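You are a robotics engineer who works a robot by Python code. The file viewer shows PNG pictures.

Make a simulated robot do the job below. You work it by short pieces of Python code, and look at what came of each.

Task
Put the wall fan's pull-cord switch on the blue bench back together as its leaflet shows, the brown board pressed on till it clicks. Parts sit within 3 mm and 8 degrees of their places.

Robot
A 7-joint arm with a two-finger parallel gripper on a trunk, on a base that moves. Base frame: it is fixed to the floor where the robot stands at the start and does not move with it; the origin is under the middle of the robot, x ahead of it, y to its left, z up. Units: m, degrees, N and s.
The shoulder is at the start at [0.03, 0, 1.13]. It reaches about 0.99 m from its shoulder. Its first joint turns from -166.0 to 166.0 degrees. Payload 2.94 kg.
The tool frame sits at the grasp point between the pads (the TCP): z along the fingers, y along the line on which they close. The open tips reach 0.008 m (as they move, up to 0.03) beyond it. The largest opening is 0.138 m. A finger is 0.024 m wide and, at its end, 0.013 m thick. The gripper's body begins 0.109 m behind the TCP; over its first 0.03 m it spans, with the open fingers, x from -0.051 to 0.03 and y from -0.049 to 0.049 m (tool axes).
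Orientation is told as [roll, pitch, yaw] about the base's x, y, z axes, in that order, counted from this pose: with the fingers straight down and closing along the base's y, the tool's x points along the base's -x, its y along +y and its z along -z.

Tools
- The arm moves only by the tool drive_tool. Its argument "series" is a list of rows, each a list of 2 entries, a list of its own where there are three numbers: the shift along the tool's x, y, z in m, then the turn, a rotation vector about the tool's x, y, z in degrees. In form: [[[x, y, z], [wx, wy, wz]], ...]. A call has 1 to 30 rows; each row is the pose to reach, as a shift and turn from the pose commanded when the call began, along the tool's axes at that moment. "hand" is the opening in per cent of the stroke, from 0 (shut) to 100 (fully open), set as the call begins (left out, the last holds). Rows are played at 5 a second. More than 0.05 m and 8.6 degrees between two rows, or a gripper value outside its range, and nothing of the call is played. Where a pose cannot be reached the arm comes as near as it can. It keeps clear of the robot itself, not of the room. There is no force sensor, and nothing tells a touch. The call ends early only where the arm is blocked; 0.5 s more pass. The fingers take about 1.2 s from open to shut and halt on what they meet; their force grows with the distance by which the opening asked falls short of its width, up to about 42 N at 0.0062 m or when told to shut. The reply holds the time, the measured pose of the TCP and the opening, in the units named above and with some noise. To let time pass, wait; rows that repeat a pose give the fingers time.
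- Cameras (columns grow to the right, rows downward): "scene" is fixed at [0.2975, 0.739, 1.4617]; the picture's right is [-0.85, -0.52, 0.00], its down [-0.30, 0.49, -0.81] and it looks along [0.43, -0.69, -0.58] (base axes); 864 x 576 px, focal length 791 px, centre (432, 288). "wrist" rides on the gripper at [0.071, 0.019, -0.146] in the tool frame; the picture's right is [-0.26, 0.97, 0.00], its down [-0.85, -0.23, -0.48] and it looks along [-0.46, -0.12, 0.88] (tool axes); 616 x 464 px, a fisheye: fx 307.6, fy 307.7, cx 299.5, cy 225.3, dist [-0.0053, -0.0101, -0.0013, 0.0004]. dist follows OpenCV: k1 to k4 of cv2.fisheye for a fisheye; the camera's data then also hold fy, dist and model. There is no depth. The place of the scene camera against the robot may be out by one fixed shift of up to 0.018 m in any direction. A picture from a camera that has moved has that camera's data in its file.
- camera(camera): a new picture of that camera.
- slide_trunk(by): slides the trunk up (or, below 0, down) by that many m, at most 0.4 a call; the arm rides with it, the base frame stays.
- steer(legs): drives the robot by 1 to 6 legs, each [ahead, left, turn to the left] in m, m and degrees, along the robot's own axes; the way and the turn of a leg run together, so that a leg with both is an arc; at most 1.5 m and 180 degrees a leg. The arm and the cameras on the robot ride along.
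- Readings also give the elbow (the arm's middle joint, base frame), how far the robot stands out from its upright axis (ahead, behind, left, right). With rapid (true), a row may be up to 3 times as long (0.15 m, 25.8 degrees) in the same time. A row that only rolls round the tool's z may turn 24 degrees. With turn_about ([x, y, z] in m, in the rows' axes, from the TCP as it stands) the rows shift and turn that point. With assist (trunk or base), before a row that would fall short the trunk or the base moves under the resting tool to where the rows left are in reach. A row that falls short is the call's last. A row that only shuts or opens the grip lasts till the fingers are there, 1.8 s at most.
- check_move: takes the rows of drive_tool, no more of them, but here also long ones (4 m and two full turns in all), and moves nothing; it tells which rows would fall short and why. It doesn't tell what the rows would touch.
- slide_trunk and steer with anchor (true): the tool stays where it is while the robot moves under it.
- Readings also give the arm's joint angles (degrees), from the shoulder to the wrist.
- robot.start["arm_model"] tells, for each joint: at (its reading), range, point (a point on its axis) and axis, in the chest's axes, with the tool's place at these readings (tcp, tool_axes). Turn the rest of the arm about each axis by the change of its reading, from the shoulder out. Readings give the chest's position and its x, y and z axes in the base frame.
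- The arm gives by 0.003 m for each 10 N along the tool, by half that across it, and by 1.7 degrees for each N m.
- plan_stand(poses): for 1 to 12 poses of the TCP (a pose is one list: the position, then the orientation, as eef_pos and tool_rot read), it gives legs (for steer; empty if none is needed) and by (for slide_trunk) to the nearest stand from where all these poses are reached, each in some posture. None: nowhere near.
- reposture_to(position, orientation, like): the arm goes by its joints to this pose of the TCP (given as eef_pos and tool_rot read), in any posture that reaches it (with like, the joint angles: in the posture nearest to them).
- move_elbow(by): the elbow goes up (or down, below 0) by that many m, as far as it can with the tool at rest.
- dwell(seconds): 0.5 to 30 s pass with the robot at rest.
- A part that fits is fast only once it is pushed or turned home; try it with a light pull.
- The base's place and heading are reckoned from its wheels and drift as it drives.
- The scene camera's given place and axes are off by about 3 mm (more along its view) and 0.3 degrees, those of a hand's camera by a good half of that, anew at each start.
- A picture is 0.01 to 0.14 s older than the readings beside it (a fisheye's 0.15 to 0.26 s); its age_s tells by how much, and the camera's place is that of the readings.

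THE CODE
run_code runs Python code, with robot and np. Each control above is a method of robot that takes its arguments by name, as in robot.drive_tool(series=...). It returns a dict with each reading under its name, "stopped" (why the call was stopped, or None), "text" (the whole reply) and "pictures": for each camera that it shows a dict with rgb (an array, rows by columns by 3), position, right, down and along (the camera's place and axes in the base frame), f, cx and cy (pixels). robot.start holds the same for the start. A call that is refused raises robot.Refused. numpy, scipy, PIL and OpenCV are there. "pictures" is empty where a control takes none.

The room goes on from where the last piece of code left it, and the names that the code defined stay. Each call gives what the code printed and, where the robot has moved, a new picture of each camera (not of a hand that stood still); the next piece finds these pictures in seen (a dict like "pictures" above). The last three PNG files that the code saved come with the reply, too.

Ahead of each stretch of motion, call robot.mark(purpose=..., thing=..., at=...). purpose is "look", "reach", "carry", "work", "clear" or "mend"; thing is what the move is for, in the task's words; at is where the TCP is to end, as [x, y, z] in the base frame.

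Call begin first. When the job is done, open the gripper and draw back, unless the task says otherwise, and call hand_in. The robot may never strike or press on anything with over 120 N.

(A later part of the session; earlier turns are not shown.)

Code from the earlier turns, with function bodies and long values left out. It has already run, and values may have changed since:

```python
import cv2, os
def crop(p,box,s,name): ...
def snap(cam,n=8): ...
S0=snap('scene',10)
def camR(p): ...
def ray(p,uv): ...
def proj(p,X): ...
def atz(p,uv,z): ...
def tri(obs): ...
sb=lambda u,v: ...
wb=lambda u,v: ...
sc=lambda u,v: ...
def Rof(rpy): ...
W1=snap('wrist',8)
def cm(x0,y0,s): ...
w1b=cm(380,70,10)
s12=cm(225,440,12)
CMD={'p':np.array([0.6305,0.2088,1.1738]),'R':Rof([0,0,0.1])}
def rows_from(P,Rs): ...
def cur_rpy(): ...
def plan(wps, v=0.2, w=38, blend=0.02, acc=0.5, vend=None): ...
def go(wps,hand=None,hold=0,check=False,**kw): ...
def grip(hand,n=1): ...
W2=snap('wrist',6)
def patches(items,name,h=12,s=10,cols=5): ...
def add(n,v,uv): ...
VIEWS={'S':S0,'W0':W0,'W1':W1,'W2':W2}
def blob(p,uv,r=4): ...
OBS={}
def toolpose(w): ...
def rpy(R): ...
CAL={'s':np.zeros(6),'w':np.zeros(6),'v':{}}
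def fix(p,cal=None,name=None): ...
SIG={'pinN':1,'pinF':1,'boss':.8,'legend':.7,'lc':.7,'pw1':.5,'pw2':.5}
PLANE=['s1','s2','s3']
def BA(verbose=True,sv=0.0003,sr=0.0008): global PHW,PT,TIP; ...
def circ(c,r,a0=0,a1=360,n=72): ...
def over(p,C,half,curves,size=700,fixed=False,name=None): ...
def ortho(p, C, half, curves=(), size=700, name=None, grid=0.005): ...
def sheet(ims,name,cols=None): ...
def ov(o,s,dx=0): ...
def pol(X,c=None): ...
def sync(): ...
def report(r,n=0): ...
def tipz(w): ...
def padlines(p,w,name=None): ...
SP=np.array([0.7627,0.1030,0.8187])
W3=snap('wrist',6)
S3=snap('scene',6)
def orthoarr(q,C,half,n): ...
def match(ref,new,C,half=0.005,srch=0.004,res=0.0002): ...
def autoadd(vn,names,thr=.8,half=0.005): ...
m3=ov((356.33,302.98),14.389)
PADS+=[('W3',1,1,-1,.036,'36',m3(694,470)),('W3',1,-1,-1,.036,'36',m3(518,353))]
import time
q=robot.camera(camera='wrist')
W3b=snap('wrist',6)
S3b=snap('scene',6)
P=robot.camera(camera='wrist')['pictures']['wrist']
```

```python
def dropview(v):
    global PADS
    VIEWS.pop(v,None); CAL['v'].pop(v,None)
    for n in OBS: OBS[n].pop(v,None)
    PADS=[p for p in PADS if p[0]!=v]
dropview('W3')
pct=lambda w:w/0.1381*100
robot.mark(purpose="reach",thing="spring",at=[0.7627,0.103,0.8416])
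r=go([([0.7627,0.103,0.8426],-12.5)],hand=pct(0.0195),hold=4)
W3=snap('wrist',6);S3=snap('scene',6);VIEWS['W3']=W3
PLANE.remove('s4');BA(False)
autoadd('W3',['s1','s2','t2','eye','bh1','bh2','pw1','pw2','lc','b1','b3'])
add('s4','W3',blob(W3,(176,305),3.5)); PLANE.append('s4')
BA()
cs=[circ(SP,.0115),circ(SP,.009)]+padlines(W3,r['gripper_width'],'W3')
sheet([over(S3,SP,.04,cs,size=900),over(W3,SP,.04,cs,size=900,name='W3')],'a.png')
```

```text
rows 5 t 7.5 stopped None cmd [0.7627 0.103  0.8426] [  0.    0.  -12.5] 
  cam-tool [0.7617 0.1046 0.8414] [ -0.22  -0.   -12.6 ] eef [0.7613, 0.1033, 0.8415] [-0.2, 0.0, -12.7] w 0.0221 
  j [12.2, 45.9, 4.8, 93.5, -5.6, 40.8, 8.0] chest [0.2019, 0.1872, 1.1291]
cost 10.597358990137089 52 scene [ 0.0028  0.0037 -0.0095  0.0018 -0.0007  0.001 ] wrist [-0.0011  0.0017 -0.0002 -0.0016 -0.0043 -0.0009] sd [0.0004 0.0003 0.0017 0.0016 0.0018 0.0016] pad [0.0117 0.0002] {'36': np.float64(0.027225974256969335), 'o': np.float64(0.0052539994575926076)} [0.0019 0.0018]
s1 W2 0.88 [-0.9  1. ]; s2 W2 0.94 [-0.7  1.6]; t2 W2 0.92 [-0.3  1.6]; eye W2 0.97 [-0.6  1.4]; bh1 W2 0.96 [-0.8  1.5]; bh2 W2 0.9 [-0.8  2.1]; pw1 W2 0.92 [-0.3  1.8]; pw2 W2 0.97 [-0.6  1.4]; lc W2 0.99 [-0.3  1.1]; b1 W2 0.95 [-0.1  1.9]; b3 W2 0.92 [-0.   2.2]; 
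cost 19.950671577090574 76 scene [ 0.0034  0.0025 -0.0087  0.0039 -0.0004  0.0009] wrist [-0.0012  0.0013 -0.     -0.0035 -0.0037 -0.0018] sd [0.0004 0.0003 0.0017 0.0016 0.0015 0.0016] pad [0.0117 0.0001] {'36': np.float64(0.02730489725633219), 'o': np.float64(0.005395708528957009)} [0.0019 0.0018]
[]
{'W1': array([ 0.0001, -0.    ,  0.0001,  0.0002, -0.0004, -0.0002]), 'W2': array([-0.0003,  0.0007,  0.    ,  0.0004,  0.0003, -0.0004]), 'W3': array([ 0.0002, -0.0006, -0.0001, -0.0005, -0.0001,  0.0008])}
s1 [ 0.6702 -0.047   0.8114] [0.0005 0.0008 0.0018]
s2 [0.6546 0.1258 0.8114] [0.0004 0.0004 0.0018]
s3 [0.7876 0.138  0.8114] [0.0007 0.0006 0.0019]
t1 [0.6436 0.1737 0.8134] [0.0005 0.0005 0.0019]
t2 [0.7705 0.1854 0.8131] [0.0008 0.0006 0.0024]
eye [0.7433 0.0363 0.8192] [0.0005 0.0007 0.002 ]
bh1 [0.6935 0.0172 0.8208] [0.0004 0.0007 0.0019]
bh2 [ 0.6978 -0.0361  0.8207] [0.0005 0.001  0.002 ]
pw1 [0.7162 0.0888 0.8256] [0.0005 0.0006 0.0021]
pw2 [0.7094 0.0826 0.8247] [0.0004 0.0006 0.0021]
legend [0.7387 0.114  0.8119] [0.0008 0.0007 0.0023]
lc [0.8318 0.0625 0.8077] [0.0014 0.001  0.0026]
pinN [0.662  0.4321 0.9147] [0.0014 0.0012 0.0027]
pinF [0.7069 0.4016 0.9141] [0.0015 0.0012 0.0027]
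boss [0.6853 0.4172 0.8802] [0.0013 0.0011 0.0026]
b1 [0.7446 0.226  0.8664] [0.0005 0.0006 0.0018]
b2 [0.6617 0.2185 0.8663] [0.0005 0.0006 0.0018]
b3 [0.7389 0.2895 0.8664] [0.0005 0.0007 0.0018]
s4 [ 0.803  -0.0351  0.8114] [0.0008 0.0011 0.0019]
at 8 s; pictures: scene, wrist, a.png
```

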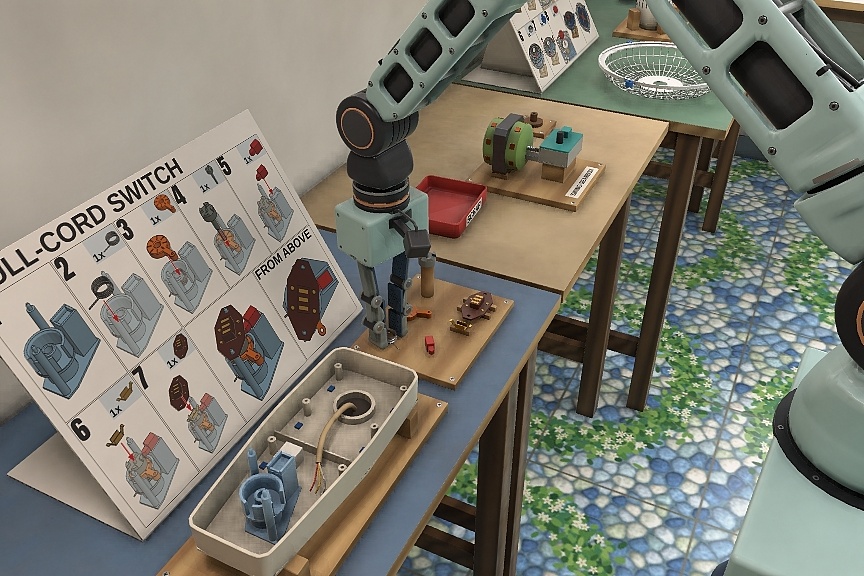

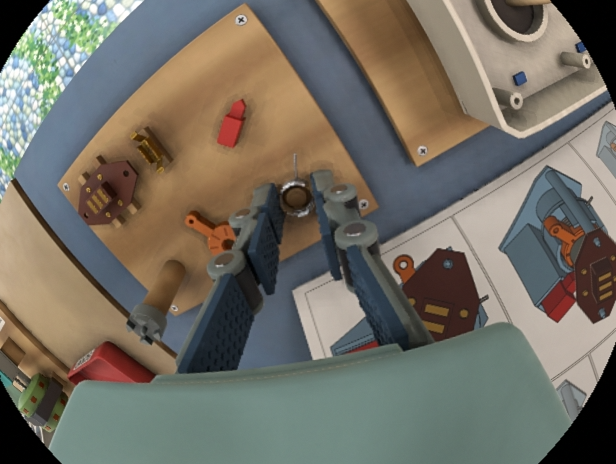

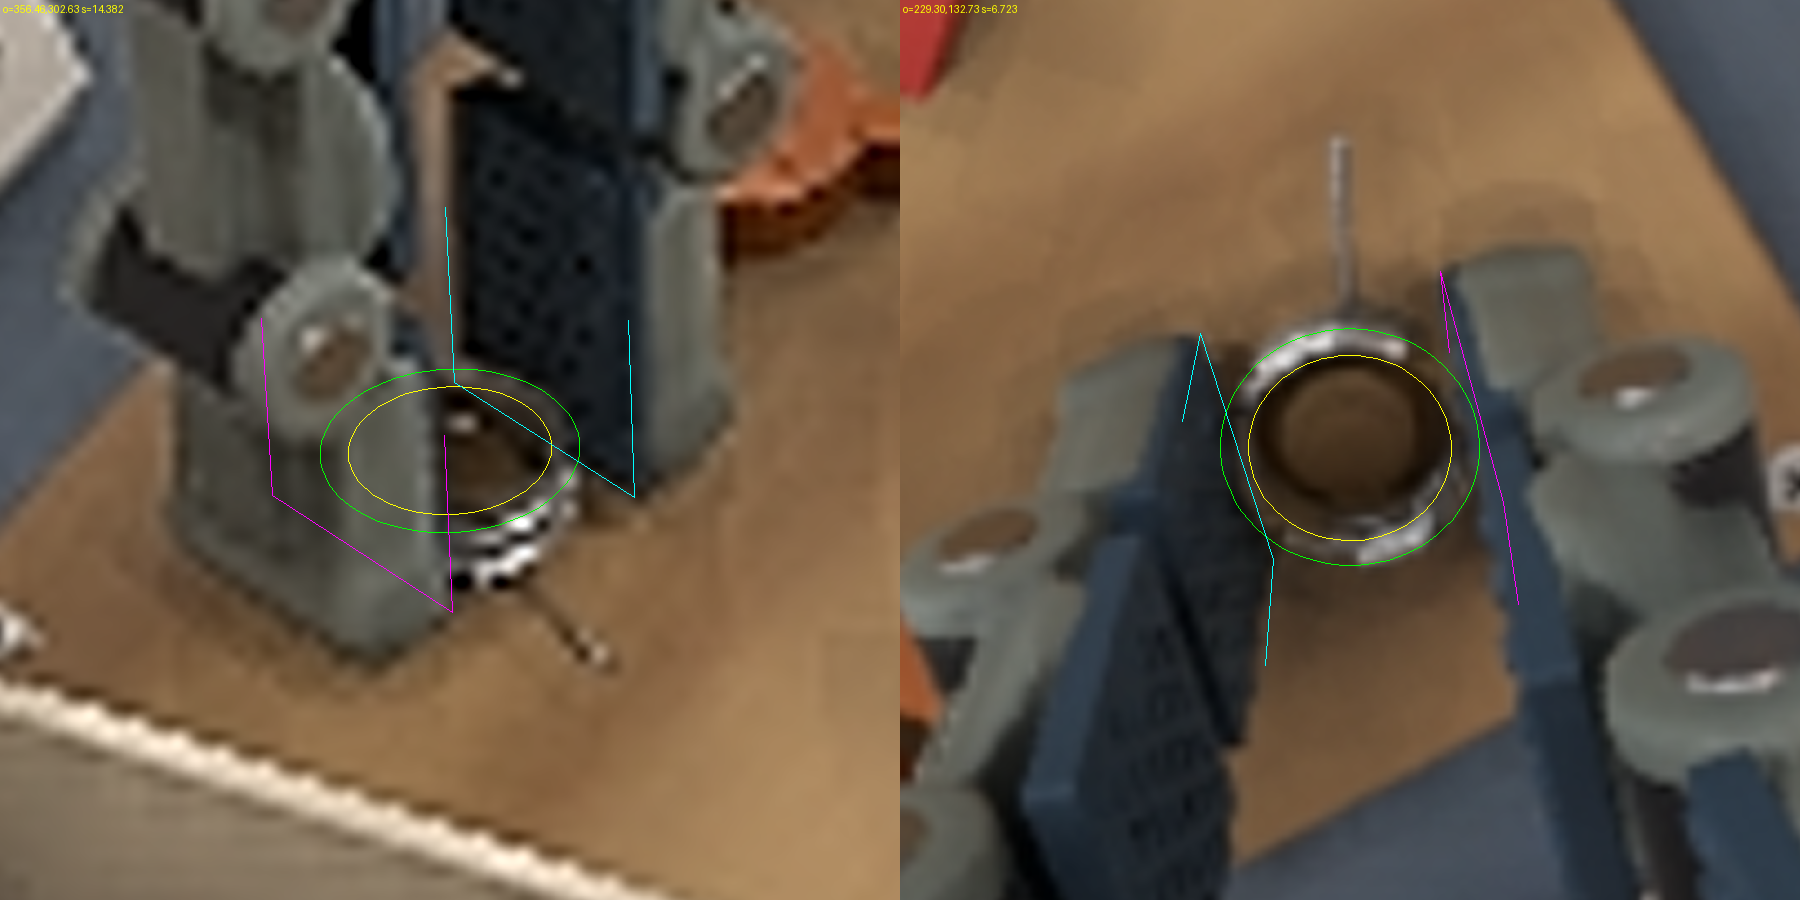

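```python
robot.mark(purpose="carry",thing="spring",at=[0.6853,0.4172,0.950])
r=go([([0.7627,0.103,0.90],-12.5,0.15),([0.745,0.19,0.965],-27),([0.6853,0.40,0.968],-71),([0.6853,0.4172,0.950],-73.5,0.08)],blend=0.04,hold=2)
W4=snap('wrist',6);S4=snap('scene',6)
HC=np.array([0.6853,0.4172,0.8802])
cs=[circ(HC,.007),circ(HC+[0,0,.0065],.0197),PT['pinN'],PT['pinF']]+padlines(W4,r['gripper_width'])
sheet([over(S4,HC+[0,0,.02],.06,cs,size=900),over(W4,HC+[0,0,.01],.06,cs,size=900)],'a.png')
```

```text
rows 15 t 10.6 stopped None cmd [0.6853 0.4172 0.95  ] [  0.    0.  -73.5] 
  cam-tool [0.6868 0.4157 0.9483] [ -0.19  -0.2  -73.84] eef [0.6854, 0.4196, 0.9466] [-0.2, -0.1, -73.9] w 0.0221 
  j [-29.8, 32.1, -3.5, 97.9, 2.3, 50.3, 99.2] chest [0.2019, 0.1871, 1.1296]
at 11 s; pictures: scene, wrist, a.png
```

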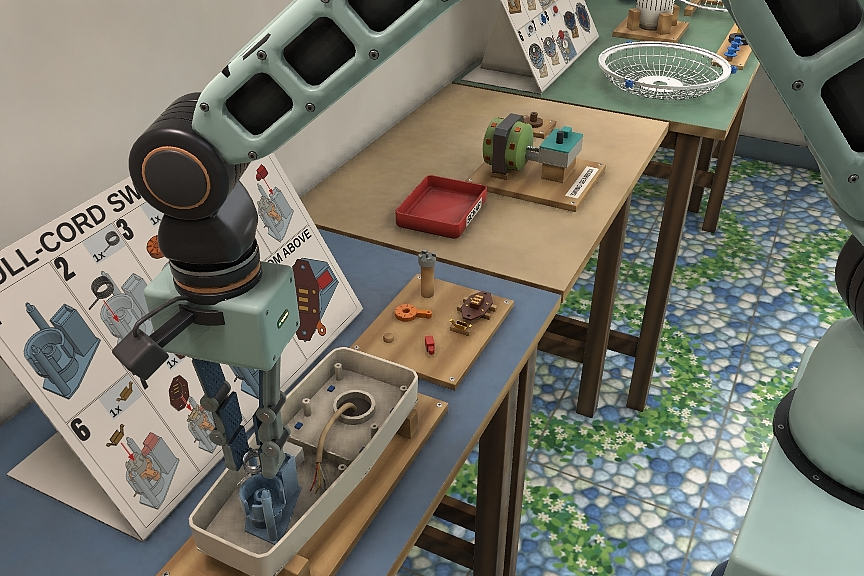

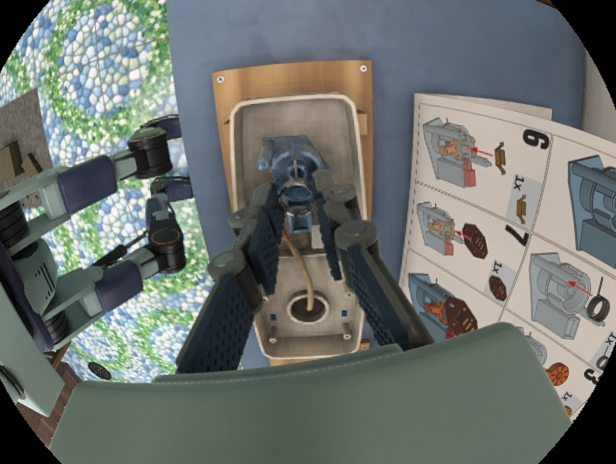

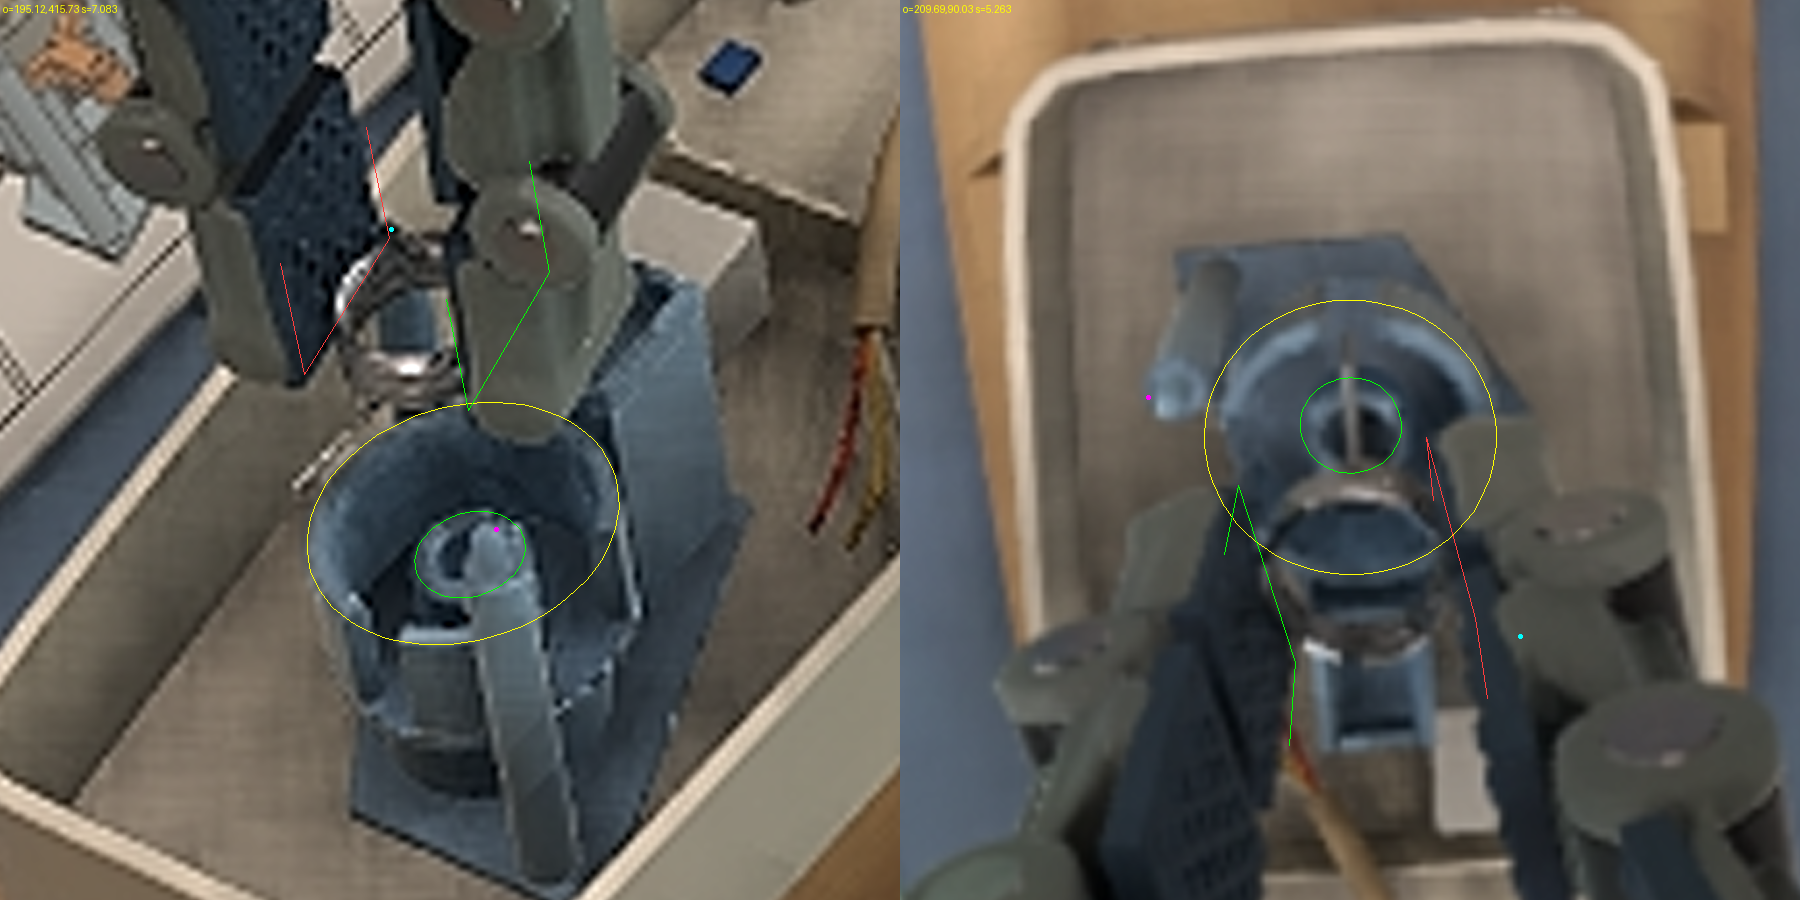

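```python
crop(W4,(245,125,345,245),11,'a.png')
crop(W4,(240,270,380,375),8,'b.png')
crop(S4,(220,430,310,545),11,'c.png')
```

```text
at 11 s; pictures: a.png, b.png, c.png
```

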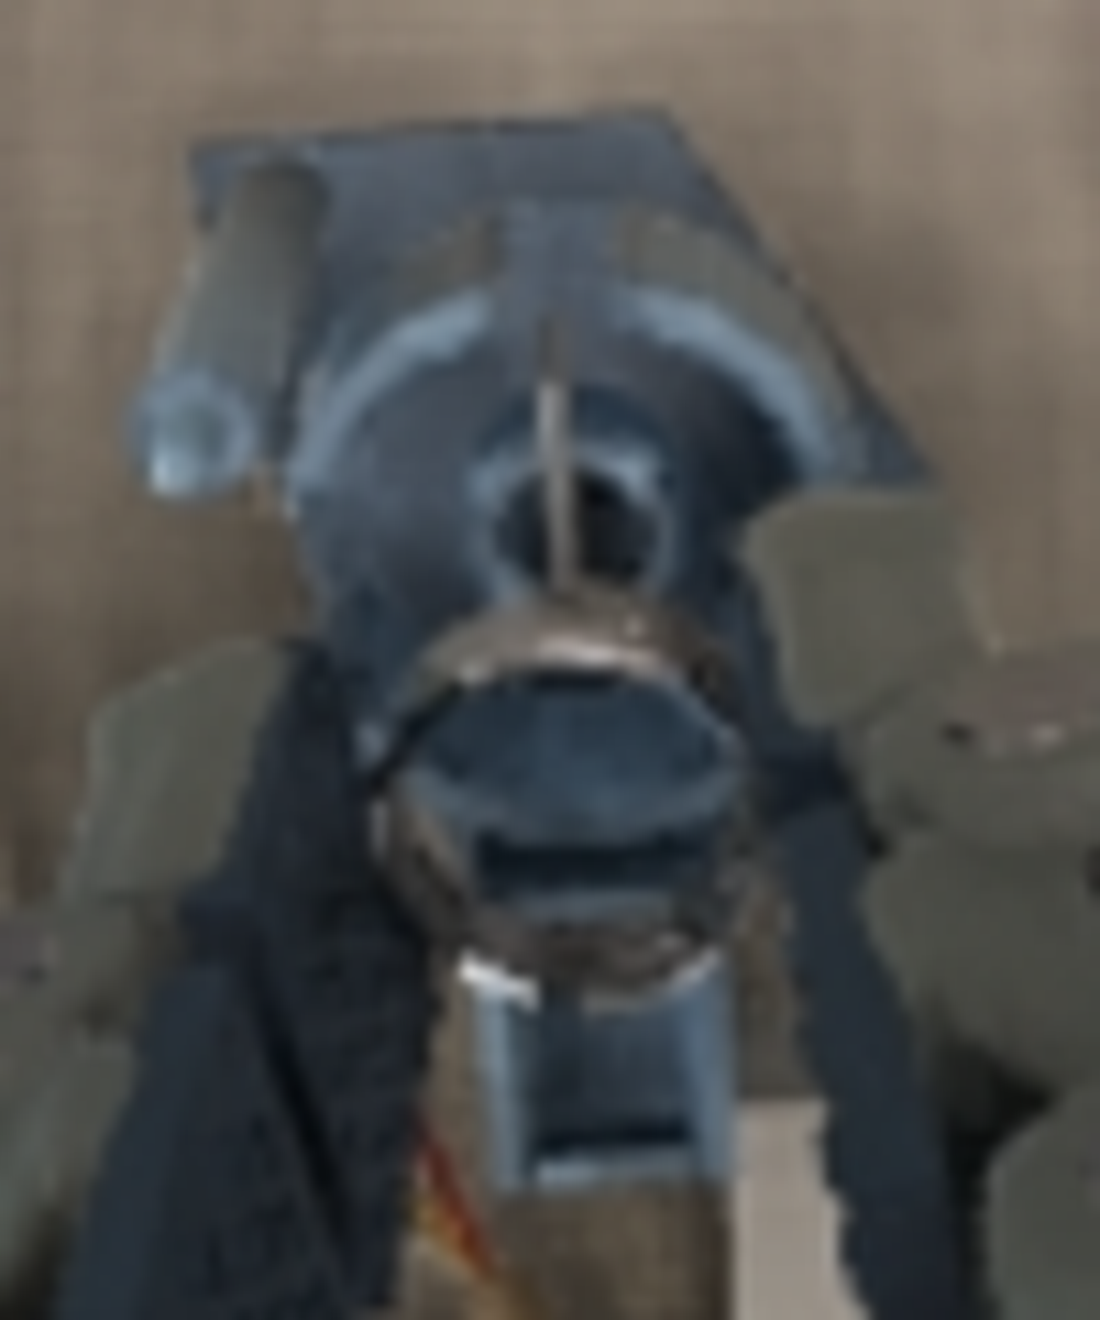

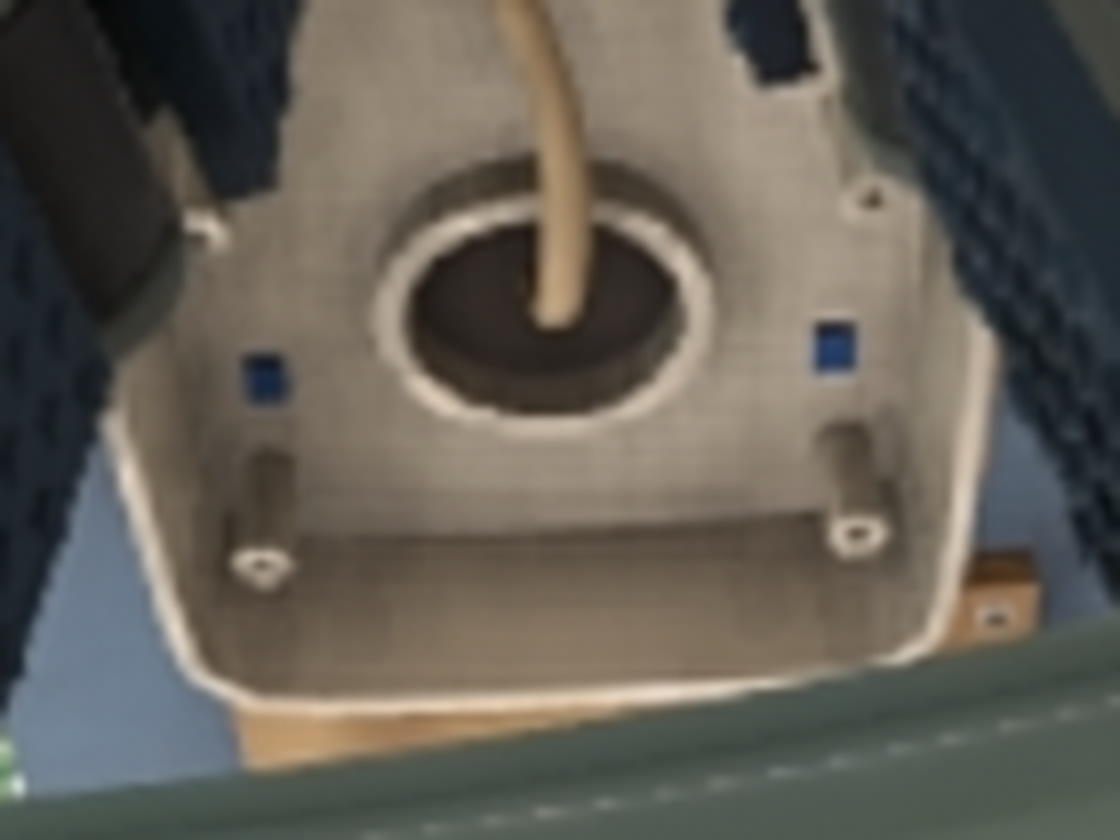

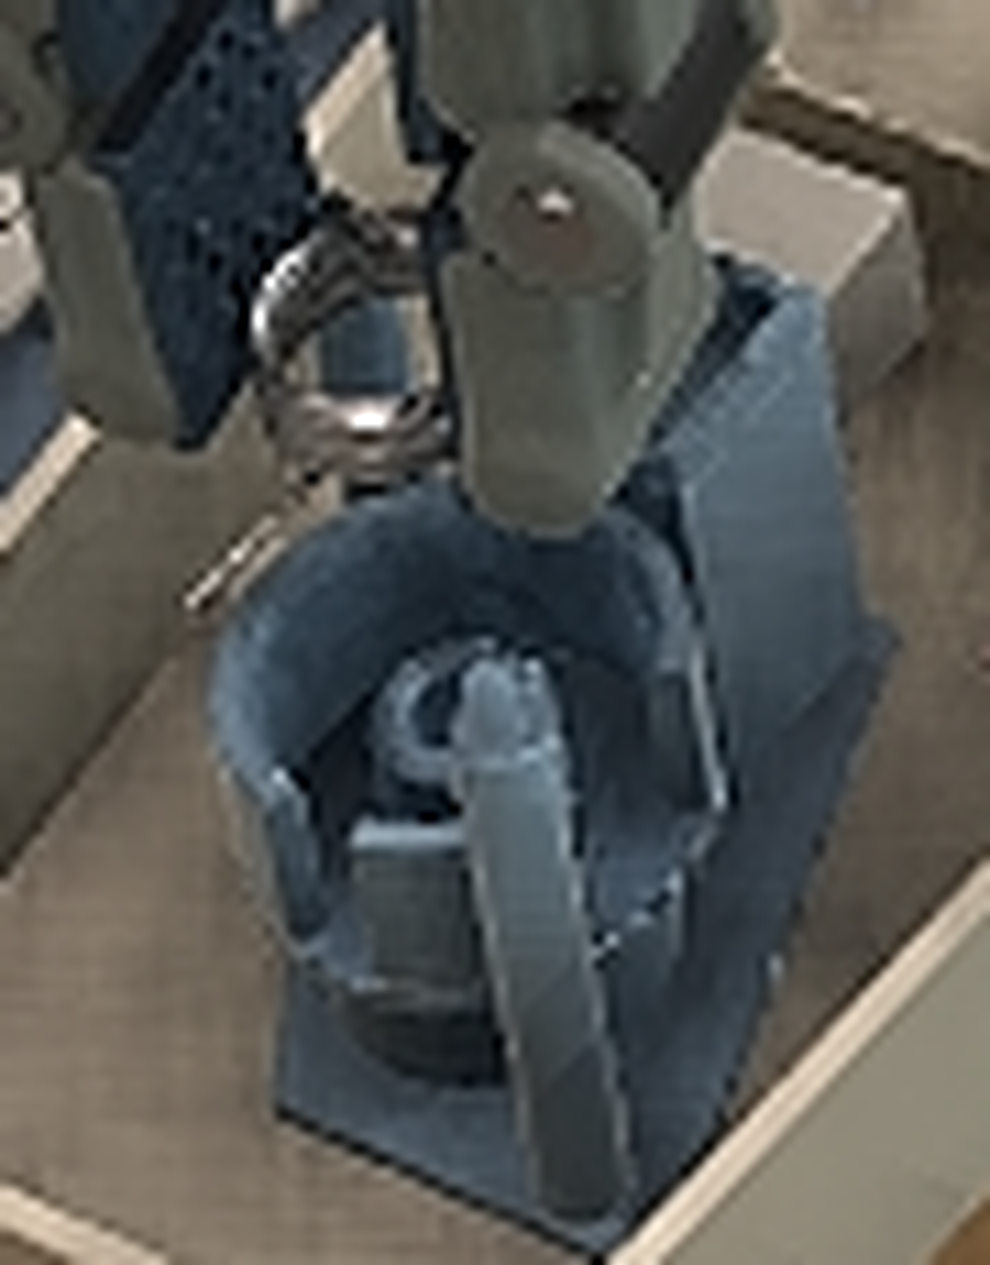

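```python
VIEWS['W4']=W4
a4=cm(245,125,11);b4=cm(240,270,8);c4=cm(220,430,11)
add('b1','W4',b4(858,533));add('b2','W4',b4(263,565));add('b3','W4',b4(872,200));add('t2','W4',b4(995,617))
add('t3','W4',blob(W4,(220,79),4));add('t3','W1',blob(W1,w1b(714,72),2.7));add('t4','W4',blob(W4,(363,69),4));add('t4','S',(166.5,572.8));SIG['t4']=1
add('boss','W4',a4(577,535));add('pinN','W4',a4(176,474))
add('shN','W4',a4(196,428));add('shN','S',s12(490,665));SIG['shN']=.6
add('pl1','W4',a4(668,112));add('pl1','S',s12(240,1097));add('pl2','W4',a4(188,150));add('pl2','S',s12(598,1252));SIG['pl1']=SIG['pl2']=.7
add('twBL','W4',a4(732,1172));add('twBL','S',s12(665,128));add('twBL','W1',w1b(392,730));add('twBR','W4',a4(500,1192));add('twBR','S',s12(827,200));add('twBR','W1',w1b(364,625));SIG['twBL']=SIG['twBR']=.7
add('spend','W4',a4(548,315));add('spend','S',c4(190,604));SIG['spend']=.6
PADS+=[('W4',1,1,1,.0225,'22',c4(196,450)),('W4',0,1,-1,.0225,'22',a4(325,643)),('W3',0,1,-1,.0225,'22',ov((229.30,132.73),6.723,900)(1201,334)),('W3',1,1,-1,.0225,'22',ov((356.46,302.63),14.382)(636,498))]
BA(sv=0.001,sr=0.0015)
```

```text
cost 147.31424604145187 107 scene [ 0.0043  0.0042 -0.0094  0.0015  0.0005 -0.0003] wrist [-0.0015  0.0015 -0.0002 -0.0018 -0.0018 -0.0012] sd [0.0004 0.0004 0.0017 0.0019 0.0019 0.0016] pad [0.0116 0.0001] {'22': np.float64(0.027259089396204535), '36': np.float64(0.02735180045188016), 'o': np.float64(0.005316283074144729)} [0.0019 0.0019 0.0018]
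[('t2', 'W1', array([-5.35,  1.4 ])), ('t2', 'W4', array([-12.62,  -0.66])), ('pinN', 'W1', array([-0.26,  0.66]))]
{'W1': array([ 0.0008, -0.0005, -0.    ,  0.0011, -0.0011, -0.0021]), 'W2': array([-0.0006,  0.0006,  0.0007, -0.0001,  0.0002,  0.0003]), 'W3': array([-0.0001, -0.0009,  0.0004, -0.0007, -0.0005,  0.0016]), 'W4': array([-0.0001,  0.0008, -0.0011,  0.001 ,  0.0006,  0.0003])}
s1 [ 0.6698 -0.0477  0.8119] [0.0008 0.0011 0.002 ]
s2 [0.6542 0.1254 0.8119] [0.0007 0.0007 0.002 ]
s3 [0.7874 0.1373 0.8119] [0.0008 0.0008 0.002 ]
t1 [0.6432 0.1735 0.814 ] [0.0007 0.0007 0.002 ]
t2 [0.7585 0.1775 0.842 ] [0.0007 0.0007 0.0021]
eye [0.7429 0.0359 0.8197] [0.0007 0.0009 0.0022]
bh1 [0.6931 0.0167 0.8214] [0.0007 0.001  0.0021]
bh2 [ 0.6975 -0.0367  0.8213] [0.0007 0.0013 0.0022]
pw1 [0.7158 0.0885 0.8261] [0.0007 0.0008 0.0022]
pw2 [0.709  0.0823 0.8253] [0.0007 0.0008 0.0022]
legend [0.7383 0.1138 0.8125] [0.0009 0.0009 0.0024]
lc [0.8313 0.0622 0.8084] [0.0015 0.0012 0.0027]
pinN [0.6636 0.4313 0.9127] [0.0009 0.001  0.0023]
pinF [0.7077 0.4009 0.9129] [0.0015 0.0013 0.0026]
boss [0.6862 0.4165 0.879 ] [0.0008 0.001  0.0023]
b1 [0.7443 0.2259 0.8666] [0.0006 0.0007 0.0019]
b2 [0.6612 0.2185 0.8666] [0.0006 0.0007 0.0019]
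b3 [0.7386 0.2894 0.8666] [0.0006 0.0007 0.0019]
s4 [ 0.8027 -0.0356  0.8119] [0.001  0.0013 0.002 ]
t3 [0.6159 0.4852 0.8145] [0.0009 0.001  0.0025]
t4 [0.7422 0.4957 0.8148] [0.0014 0.0012 0.0032]
shN [0.6642 0.4318 0.9064] [0.0008 0.001  0.0022]
pl1 [0.6923 0.4386 0.8463] [0.0009 0.0011 0.0025]
pl2 [0.6574 0.4365 0.8497] [0.0009 0.001  0.0024]
twBL [0.6973 0.3757 0.8928] [0.0008 0.0009 0.0022]
twBR [0.6815 0.3741 0.8925] [0.0008 0.0009 0.0022]
spend [0.6846 0.4424 0.9186] [0.0008 0.001  0.0022]
at 11 s; pictures: none, as the robot has not moved
```

```python
OBS['t2'].pop('W4')
BA(False,sv=0.001,sr=0.0015)
for n in('boss','pinN','pinF','shN','twBL','twBR','spend','s2'): print(n,PT[n])
F4=fix(W4,name='W4');FS=fix(S0);print(F4['tp'],rpy(F4['tR']))
HC=PT['boss'].copy()
zt=F4['tp'][2]-TIP['22'];print('tips',zt)
sp=atz(F4,a4(580,815),zt+0.0045);print('spring',sp, tri([(F4,a4(580,815)),(FS,c4(385,318))]), pol(PT['spend'],sp))
def hmodel(HC,ax=-85.0,zr=0.0065,zf=-0.011):
    o=[circ(HC,.0068),circ(HC,.0045)]
    for a0,a1 in((ax+180+12.5,ax+270-22.5),(ax+270+22.5,ax+540-12.5)): o.append(np.r_[circ(HC+[0,0,zr],.0195,a0,a1),circ(HC+[0,0,zr],.0172,a1,a0),circ(HC+[0,0,zr],.0195,a0,a0,1)])
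    o.append(circ(HC+[0,0,zf],.019))
    return o
cs=hmodel(HC)+[circ(sp,.0113),circ(sp-[0,0,.0075],.0113)]
sheet([over(S4,HC+[0,0,.02],.045,cs,size=1000),over(W4,HC+[0,0,.02],.035,cs,size=1000,name='W4')],'a.png')
```

```text
cost 21.67715211790867 105 scene [ 0.0051  0.003  -0.0089  0.0027  0.0008 -0.0005] wrist [-0.0015  0.0013 -0.0002 -0.0028 -0.0018 -0.0014] sd [0.0004 0.0004 0.0017 0.0019 0.0019 0.0016] pad [0.0116 0.0001] {'22': np.float64(0.027034394947407107), '36': np.float64(0.02719959402459891), 'o': np.float64(0.005235295156778665)} [0.0019 0.0018 0.0018]
boss [0.6861 0.4164 0.8797]
pinN [0.6636 0.4313 0.9134]
pinF [0.7075 0.4009 0.9137]
shN [0.6641 0.4318 0.9073]
twBL [0.6973 0.3757 0.8935]
twBR [0.6815 0.3741 0.8932]
spend [0.6845 0.4424 0.9195]
s2 [0.6544 0.1254 0.8119]
[0.6866 0.4165 0.9478] [ -0.19    -0.1684 -73.7489]
tips 0.9207921921662557
spring [0.6866 0.416  0.9253] (array([0.6866, 0.4163, 0.9263]), [array([-0.1,  0.2]), array([-0.1,  0.1])]) r=26.4 a=94.7 X=[0.6845 0.4424 0.9195]
at 11 s; pictures: a.png
```

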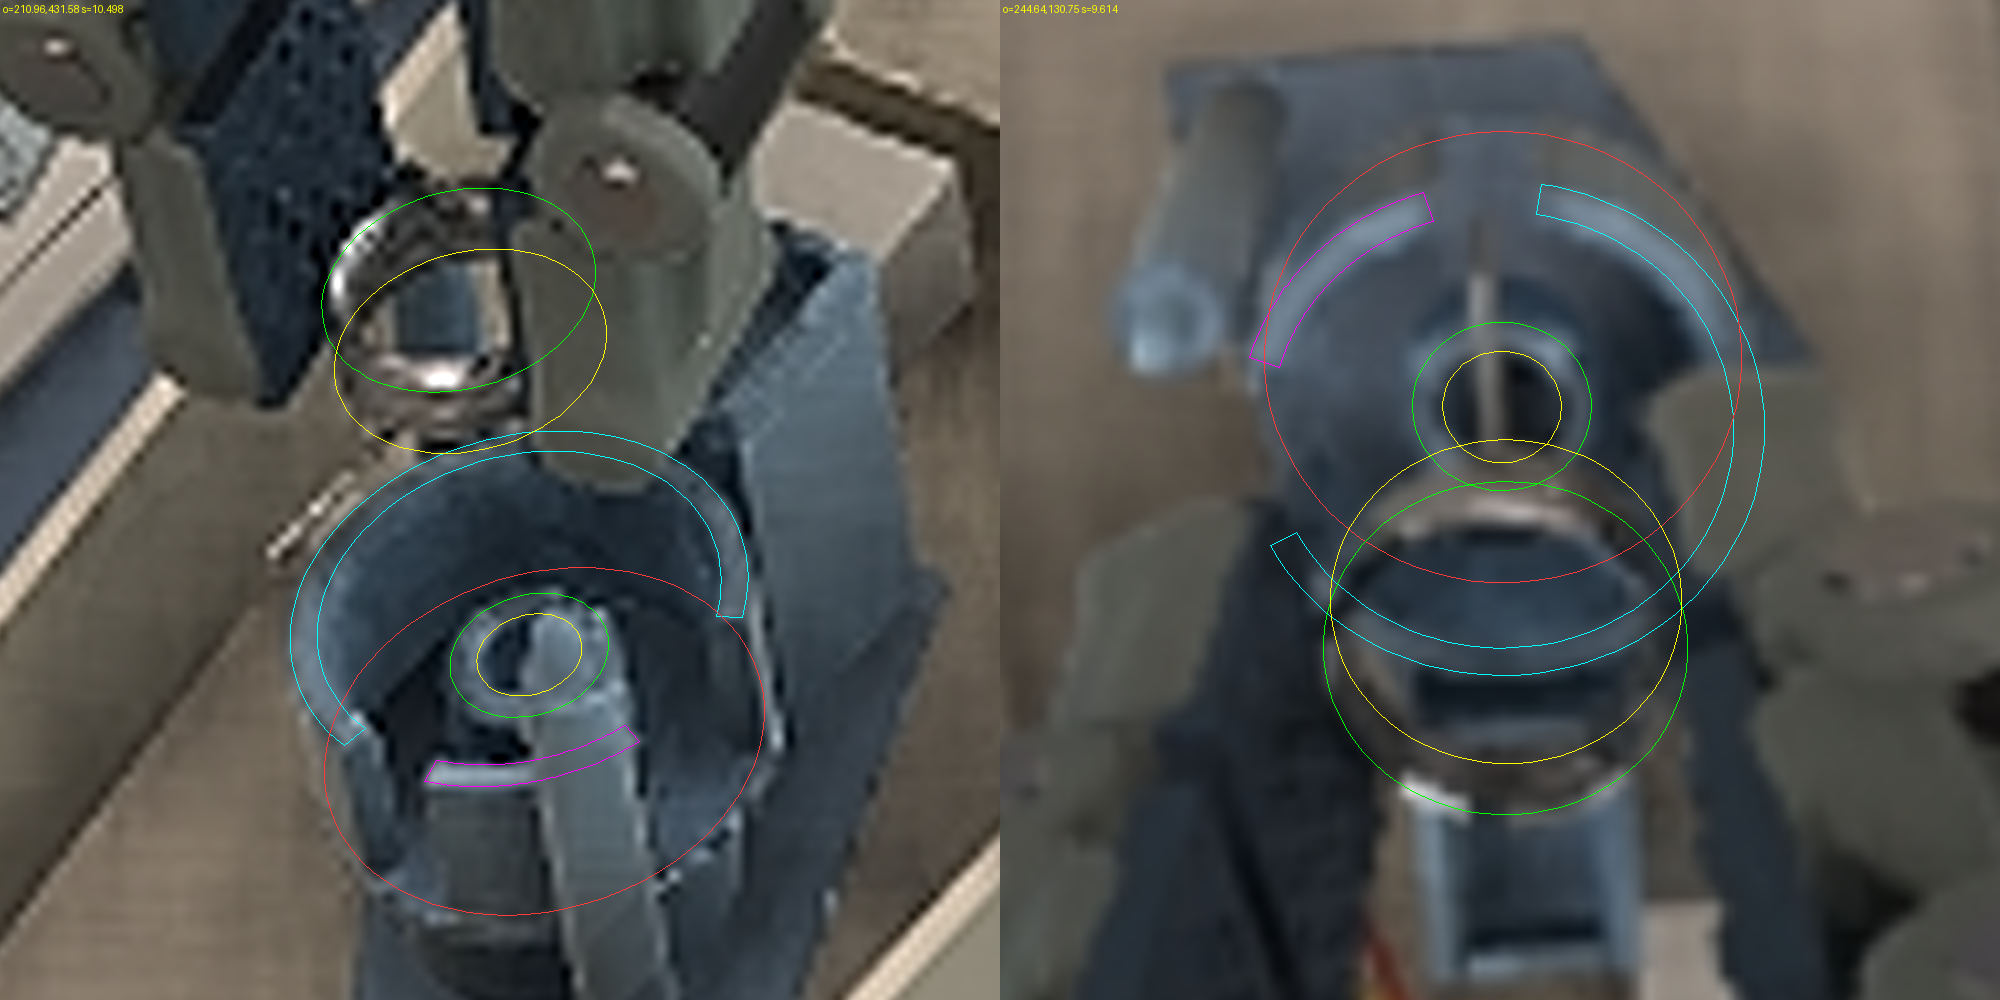

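```python
CMD['p']=F4['tp'].copy();CMD['R']=Rof([-0.17,-0.17,-73.76])
tgt=F4['tp']+np.array([-0.0005,0.0002,-0.0335])
robot.mark(purpose="carry",thing="spring",at=list(map(float,tgt)))
r=go([(tgt,-73.5,0.06)],hold=2)
W5=snap('wrist',6);S5=snap('scene',6);VIEWS['W5']=W5
autoadd('W5',['t3','t4','b1','b2','b3','pl1','pl2','shN'],half=.004)
BA(False,sv=0.001,sr=0.0015)
F5=fix(W5,name='W5');print(F5['tp'],rpy(F5['tR']));HC=PT['boss'].copy()
sp=F5['tp']+F5['tR']@(F4['tR'].T@(np.array([0.6866,0.4162,0.9258])-F4['tp']));print(sp,HC)
cs=hmodel(HC)+[circ(sp,.0113),circ(sp-[0,0,.0075],.0113)]
sheet([over(S5,HC+[0,0,.01],.04,cs,size=1000),over(W5,HC+[0,0,.005],.035,cs,size=1000,name='W5')],'a.png')
```

```text
rows 6 t 11.9 stopped None cmd [0.6861 0.4167 0.9143] [  0.    0.  -73.5] 
  cam-tool [0.6874 0.4182 0.9139] [  0.27   0.09 -73.86] eef [0.6869, 0.4185, 0.915] [0.3, 0.0, -73.9] w 0.0221 
  j [-29.6, 35.0, -3.4, 99.2, 2.7, 45.6, 98.7] chest [0.2019, 0.1871, 1.1296]
t3 W4 0.92 [0.1 1.7]; t4 W4 0.89 [0.1 1.9]; b1 W3 0.0 None; b2 W2 0.56 [0.  3.5]; b3 W3 0.89 [0.2 1.9]; pl1 W4 0.97 [0.2 1.7]; pl2 W4 0.96 [0.4 1.7]; shN W4 0.7 [-0.2  1.7]; 
cost 22.758114443783924 115 scene [ 0.0045  0.004  -0.0083  0.0029  0.0007 -0.0006] wrist [-0.0015  0.0013 -0.0002 -0.0031 -0.002  -0.0013] sd [0.0004 0.0004 0.0017 0.0019 0.0019 0.0015] pad [0.0116 0.0001] {'22': np.float64(0.027172993140324515), '36': np.float64(0.02730764833533787), 'o': np.float64(0.005276254949207736)} [0.0019 0.0018 0.0018]
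[0.6872 0.4172 0.914 ] [  0.2699   0.0716 -73.8696]
[0.6874 0.4171 0.892 ] [0.6862 0.417  0.8794]
at 12 s; pictures: scene, wrist, a.png
```

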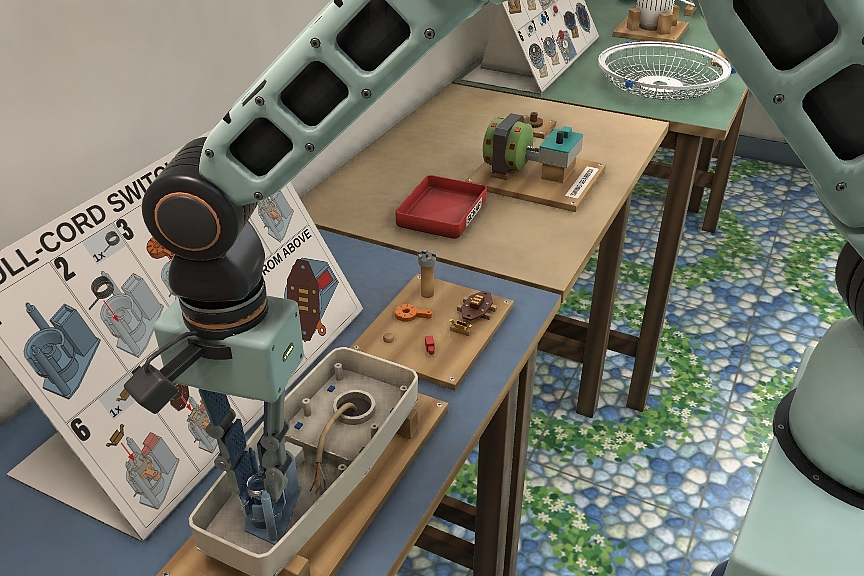

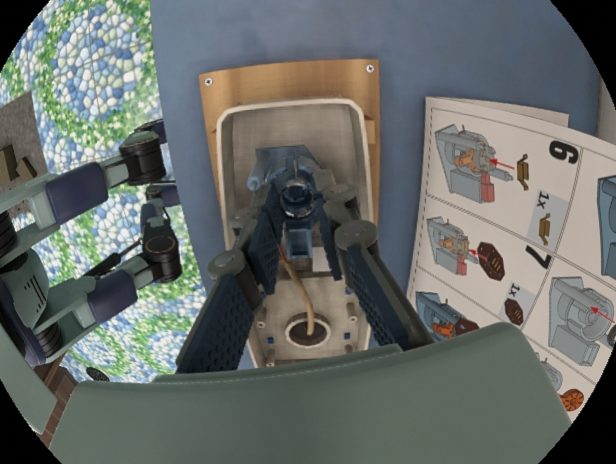

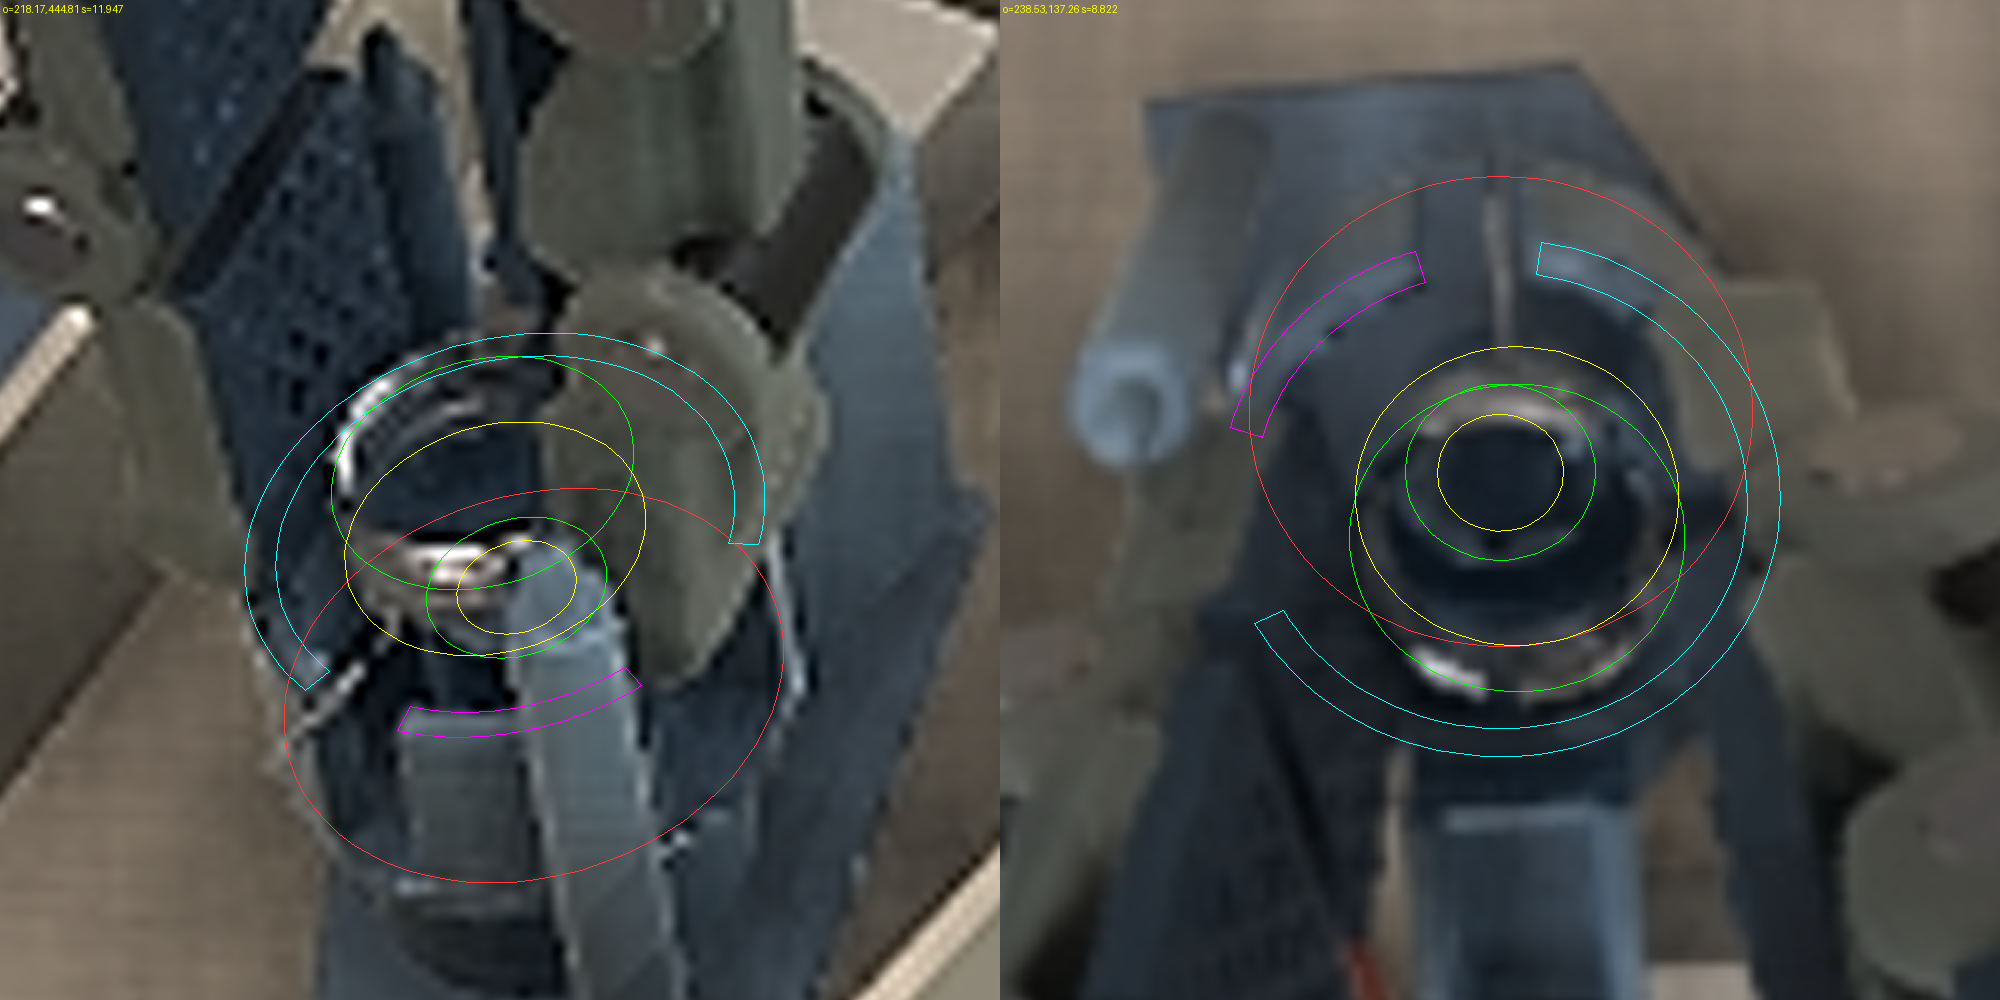

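```python
def nudge(d,hand=None,hold=1,dyaw=0,v=0.04):
    return go([(CMD['p']+np.array(d),cur_rpy()+[0,0,dyaw],v)],hand=hand,hold=hold)
r=nudge([-0.0011,0,0],hold=1)
robot.mark(purpose="clear",thing="spring",at=list(map(float,CMD['p'])))
r=grip(pct(0.029),3)
W6=snap('wrist',6);S6=snap('scene',6);VIEWS['W6']=W6
autoadd('W6',['t3','t4','b3','pl1','pl2','shN'],half=.004)
BA(False,sv=0.001,sr=0.0015)
F6=fix(W6,name='W6');print(F6['tp'],rpy(F6['tR']));HC=PT['boss'].copy();print(HC)
cs=[circ(HC+[0,0,-.004],.0113)]
sheet([over(S6,HC+[0,0,.0],.04,cs,size=1000),over(W6,HC+[0,0,.0],.035,cs,size=1000,name='W6')],'a.png')
```

```text
rows 2 t 12.4 stopped None cmd [0.685  0.4167 0.9143] [  0.    0.  -73.5] 
  cam-tool [0.6866 0.4171 0.9145] [  0.24   0.03 -73.75] eef [0.6866, 0.4179, 0.9148] [0.3, 0.0, -73.9] w 0.0221 
  j [-29.6, 34.9, -3.4, 99.5, 2.7, 45.4, 98.7] chest [0.2019, 0.1871, 1.1296]
rows 3 t 13.4 stopped None cmd [0.685  0.4167 0.9143] [  0.    0.  -73.5] 
  cam-tool [0.6867 0.4171 0.9145] [  0.23   0.03 -73.75] eef [0.6866, 0.4179, 0.9148] [0.3, 0.0, -73.9] w 0.0292 
  j [-29.6, 34.9, -3.4, 99.5, 2.7, 45.4, 98.7] chest [0.2019, 0.1872, 1.1296]
t3 W5 0.92 [-0.  -0.1]; t4 W5 0.97 [0.  0.2]; b3 W5 0.86 [ 0.4 -0.2]; pl1 W5 0.98 [ 0.4 -0.1]; pl2 W5 0.96 [0.1 0.4]; shN W4 0.74 [-0.3  0.3]; 
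cost 23.343815546976273 125 scene [ 0.0046  0.004  -0.0082  0.003   0.0006 -0.0006] wrist [-0.0015  0.0013 -0.0002 -0.0031 -0.002  -0.0012] sd [0.0004 0.0004 0.0017 0.0019 0.0019 0.0015] pad [0.0116 0.0001] {'22': np.float64(0.027134230929135996), '36': np.float64(0.027276322447824197), 'o': np.float64(0.005255964402908624)} [0.0019 0.0018 0.0018]
[0.6865 0.417  0.9143] [  0.239    0.0247 -73.7732]
[0.6862 0.417  0.8795]
at 13 s; pictures: scene, wrist, a.png
```

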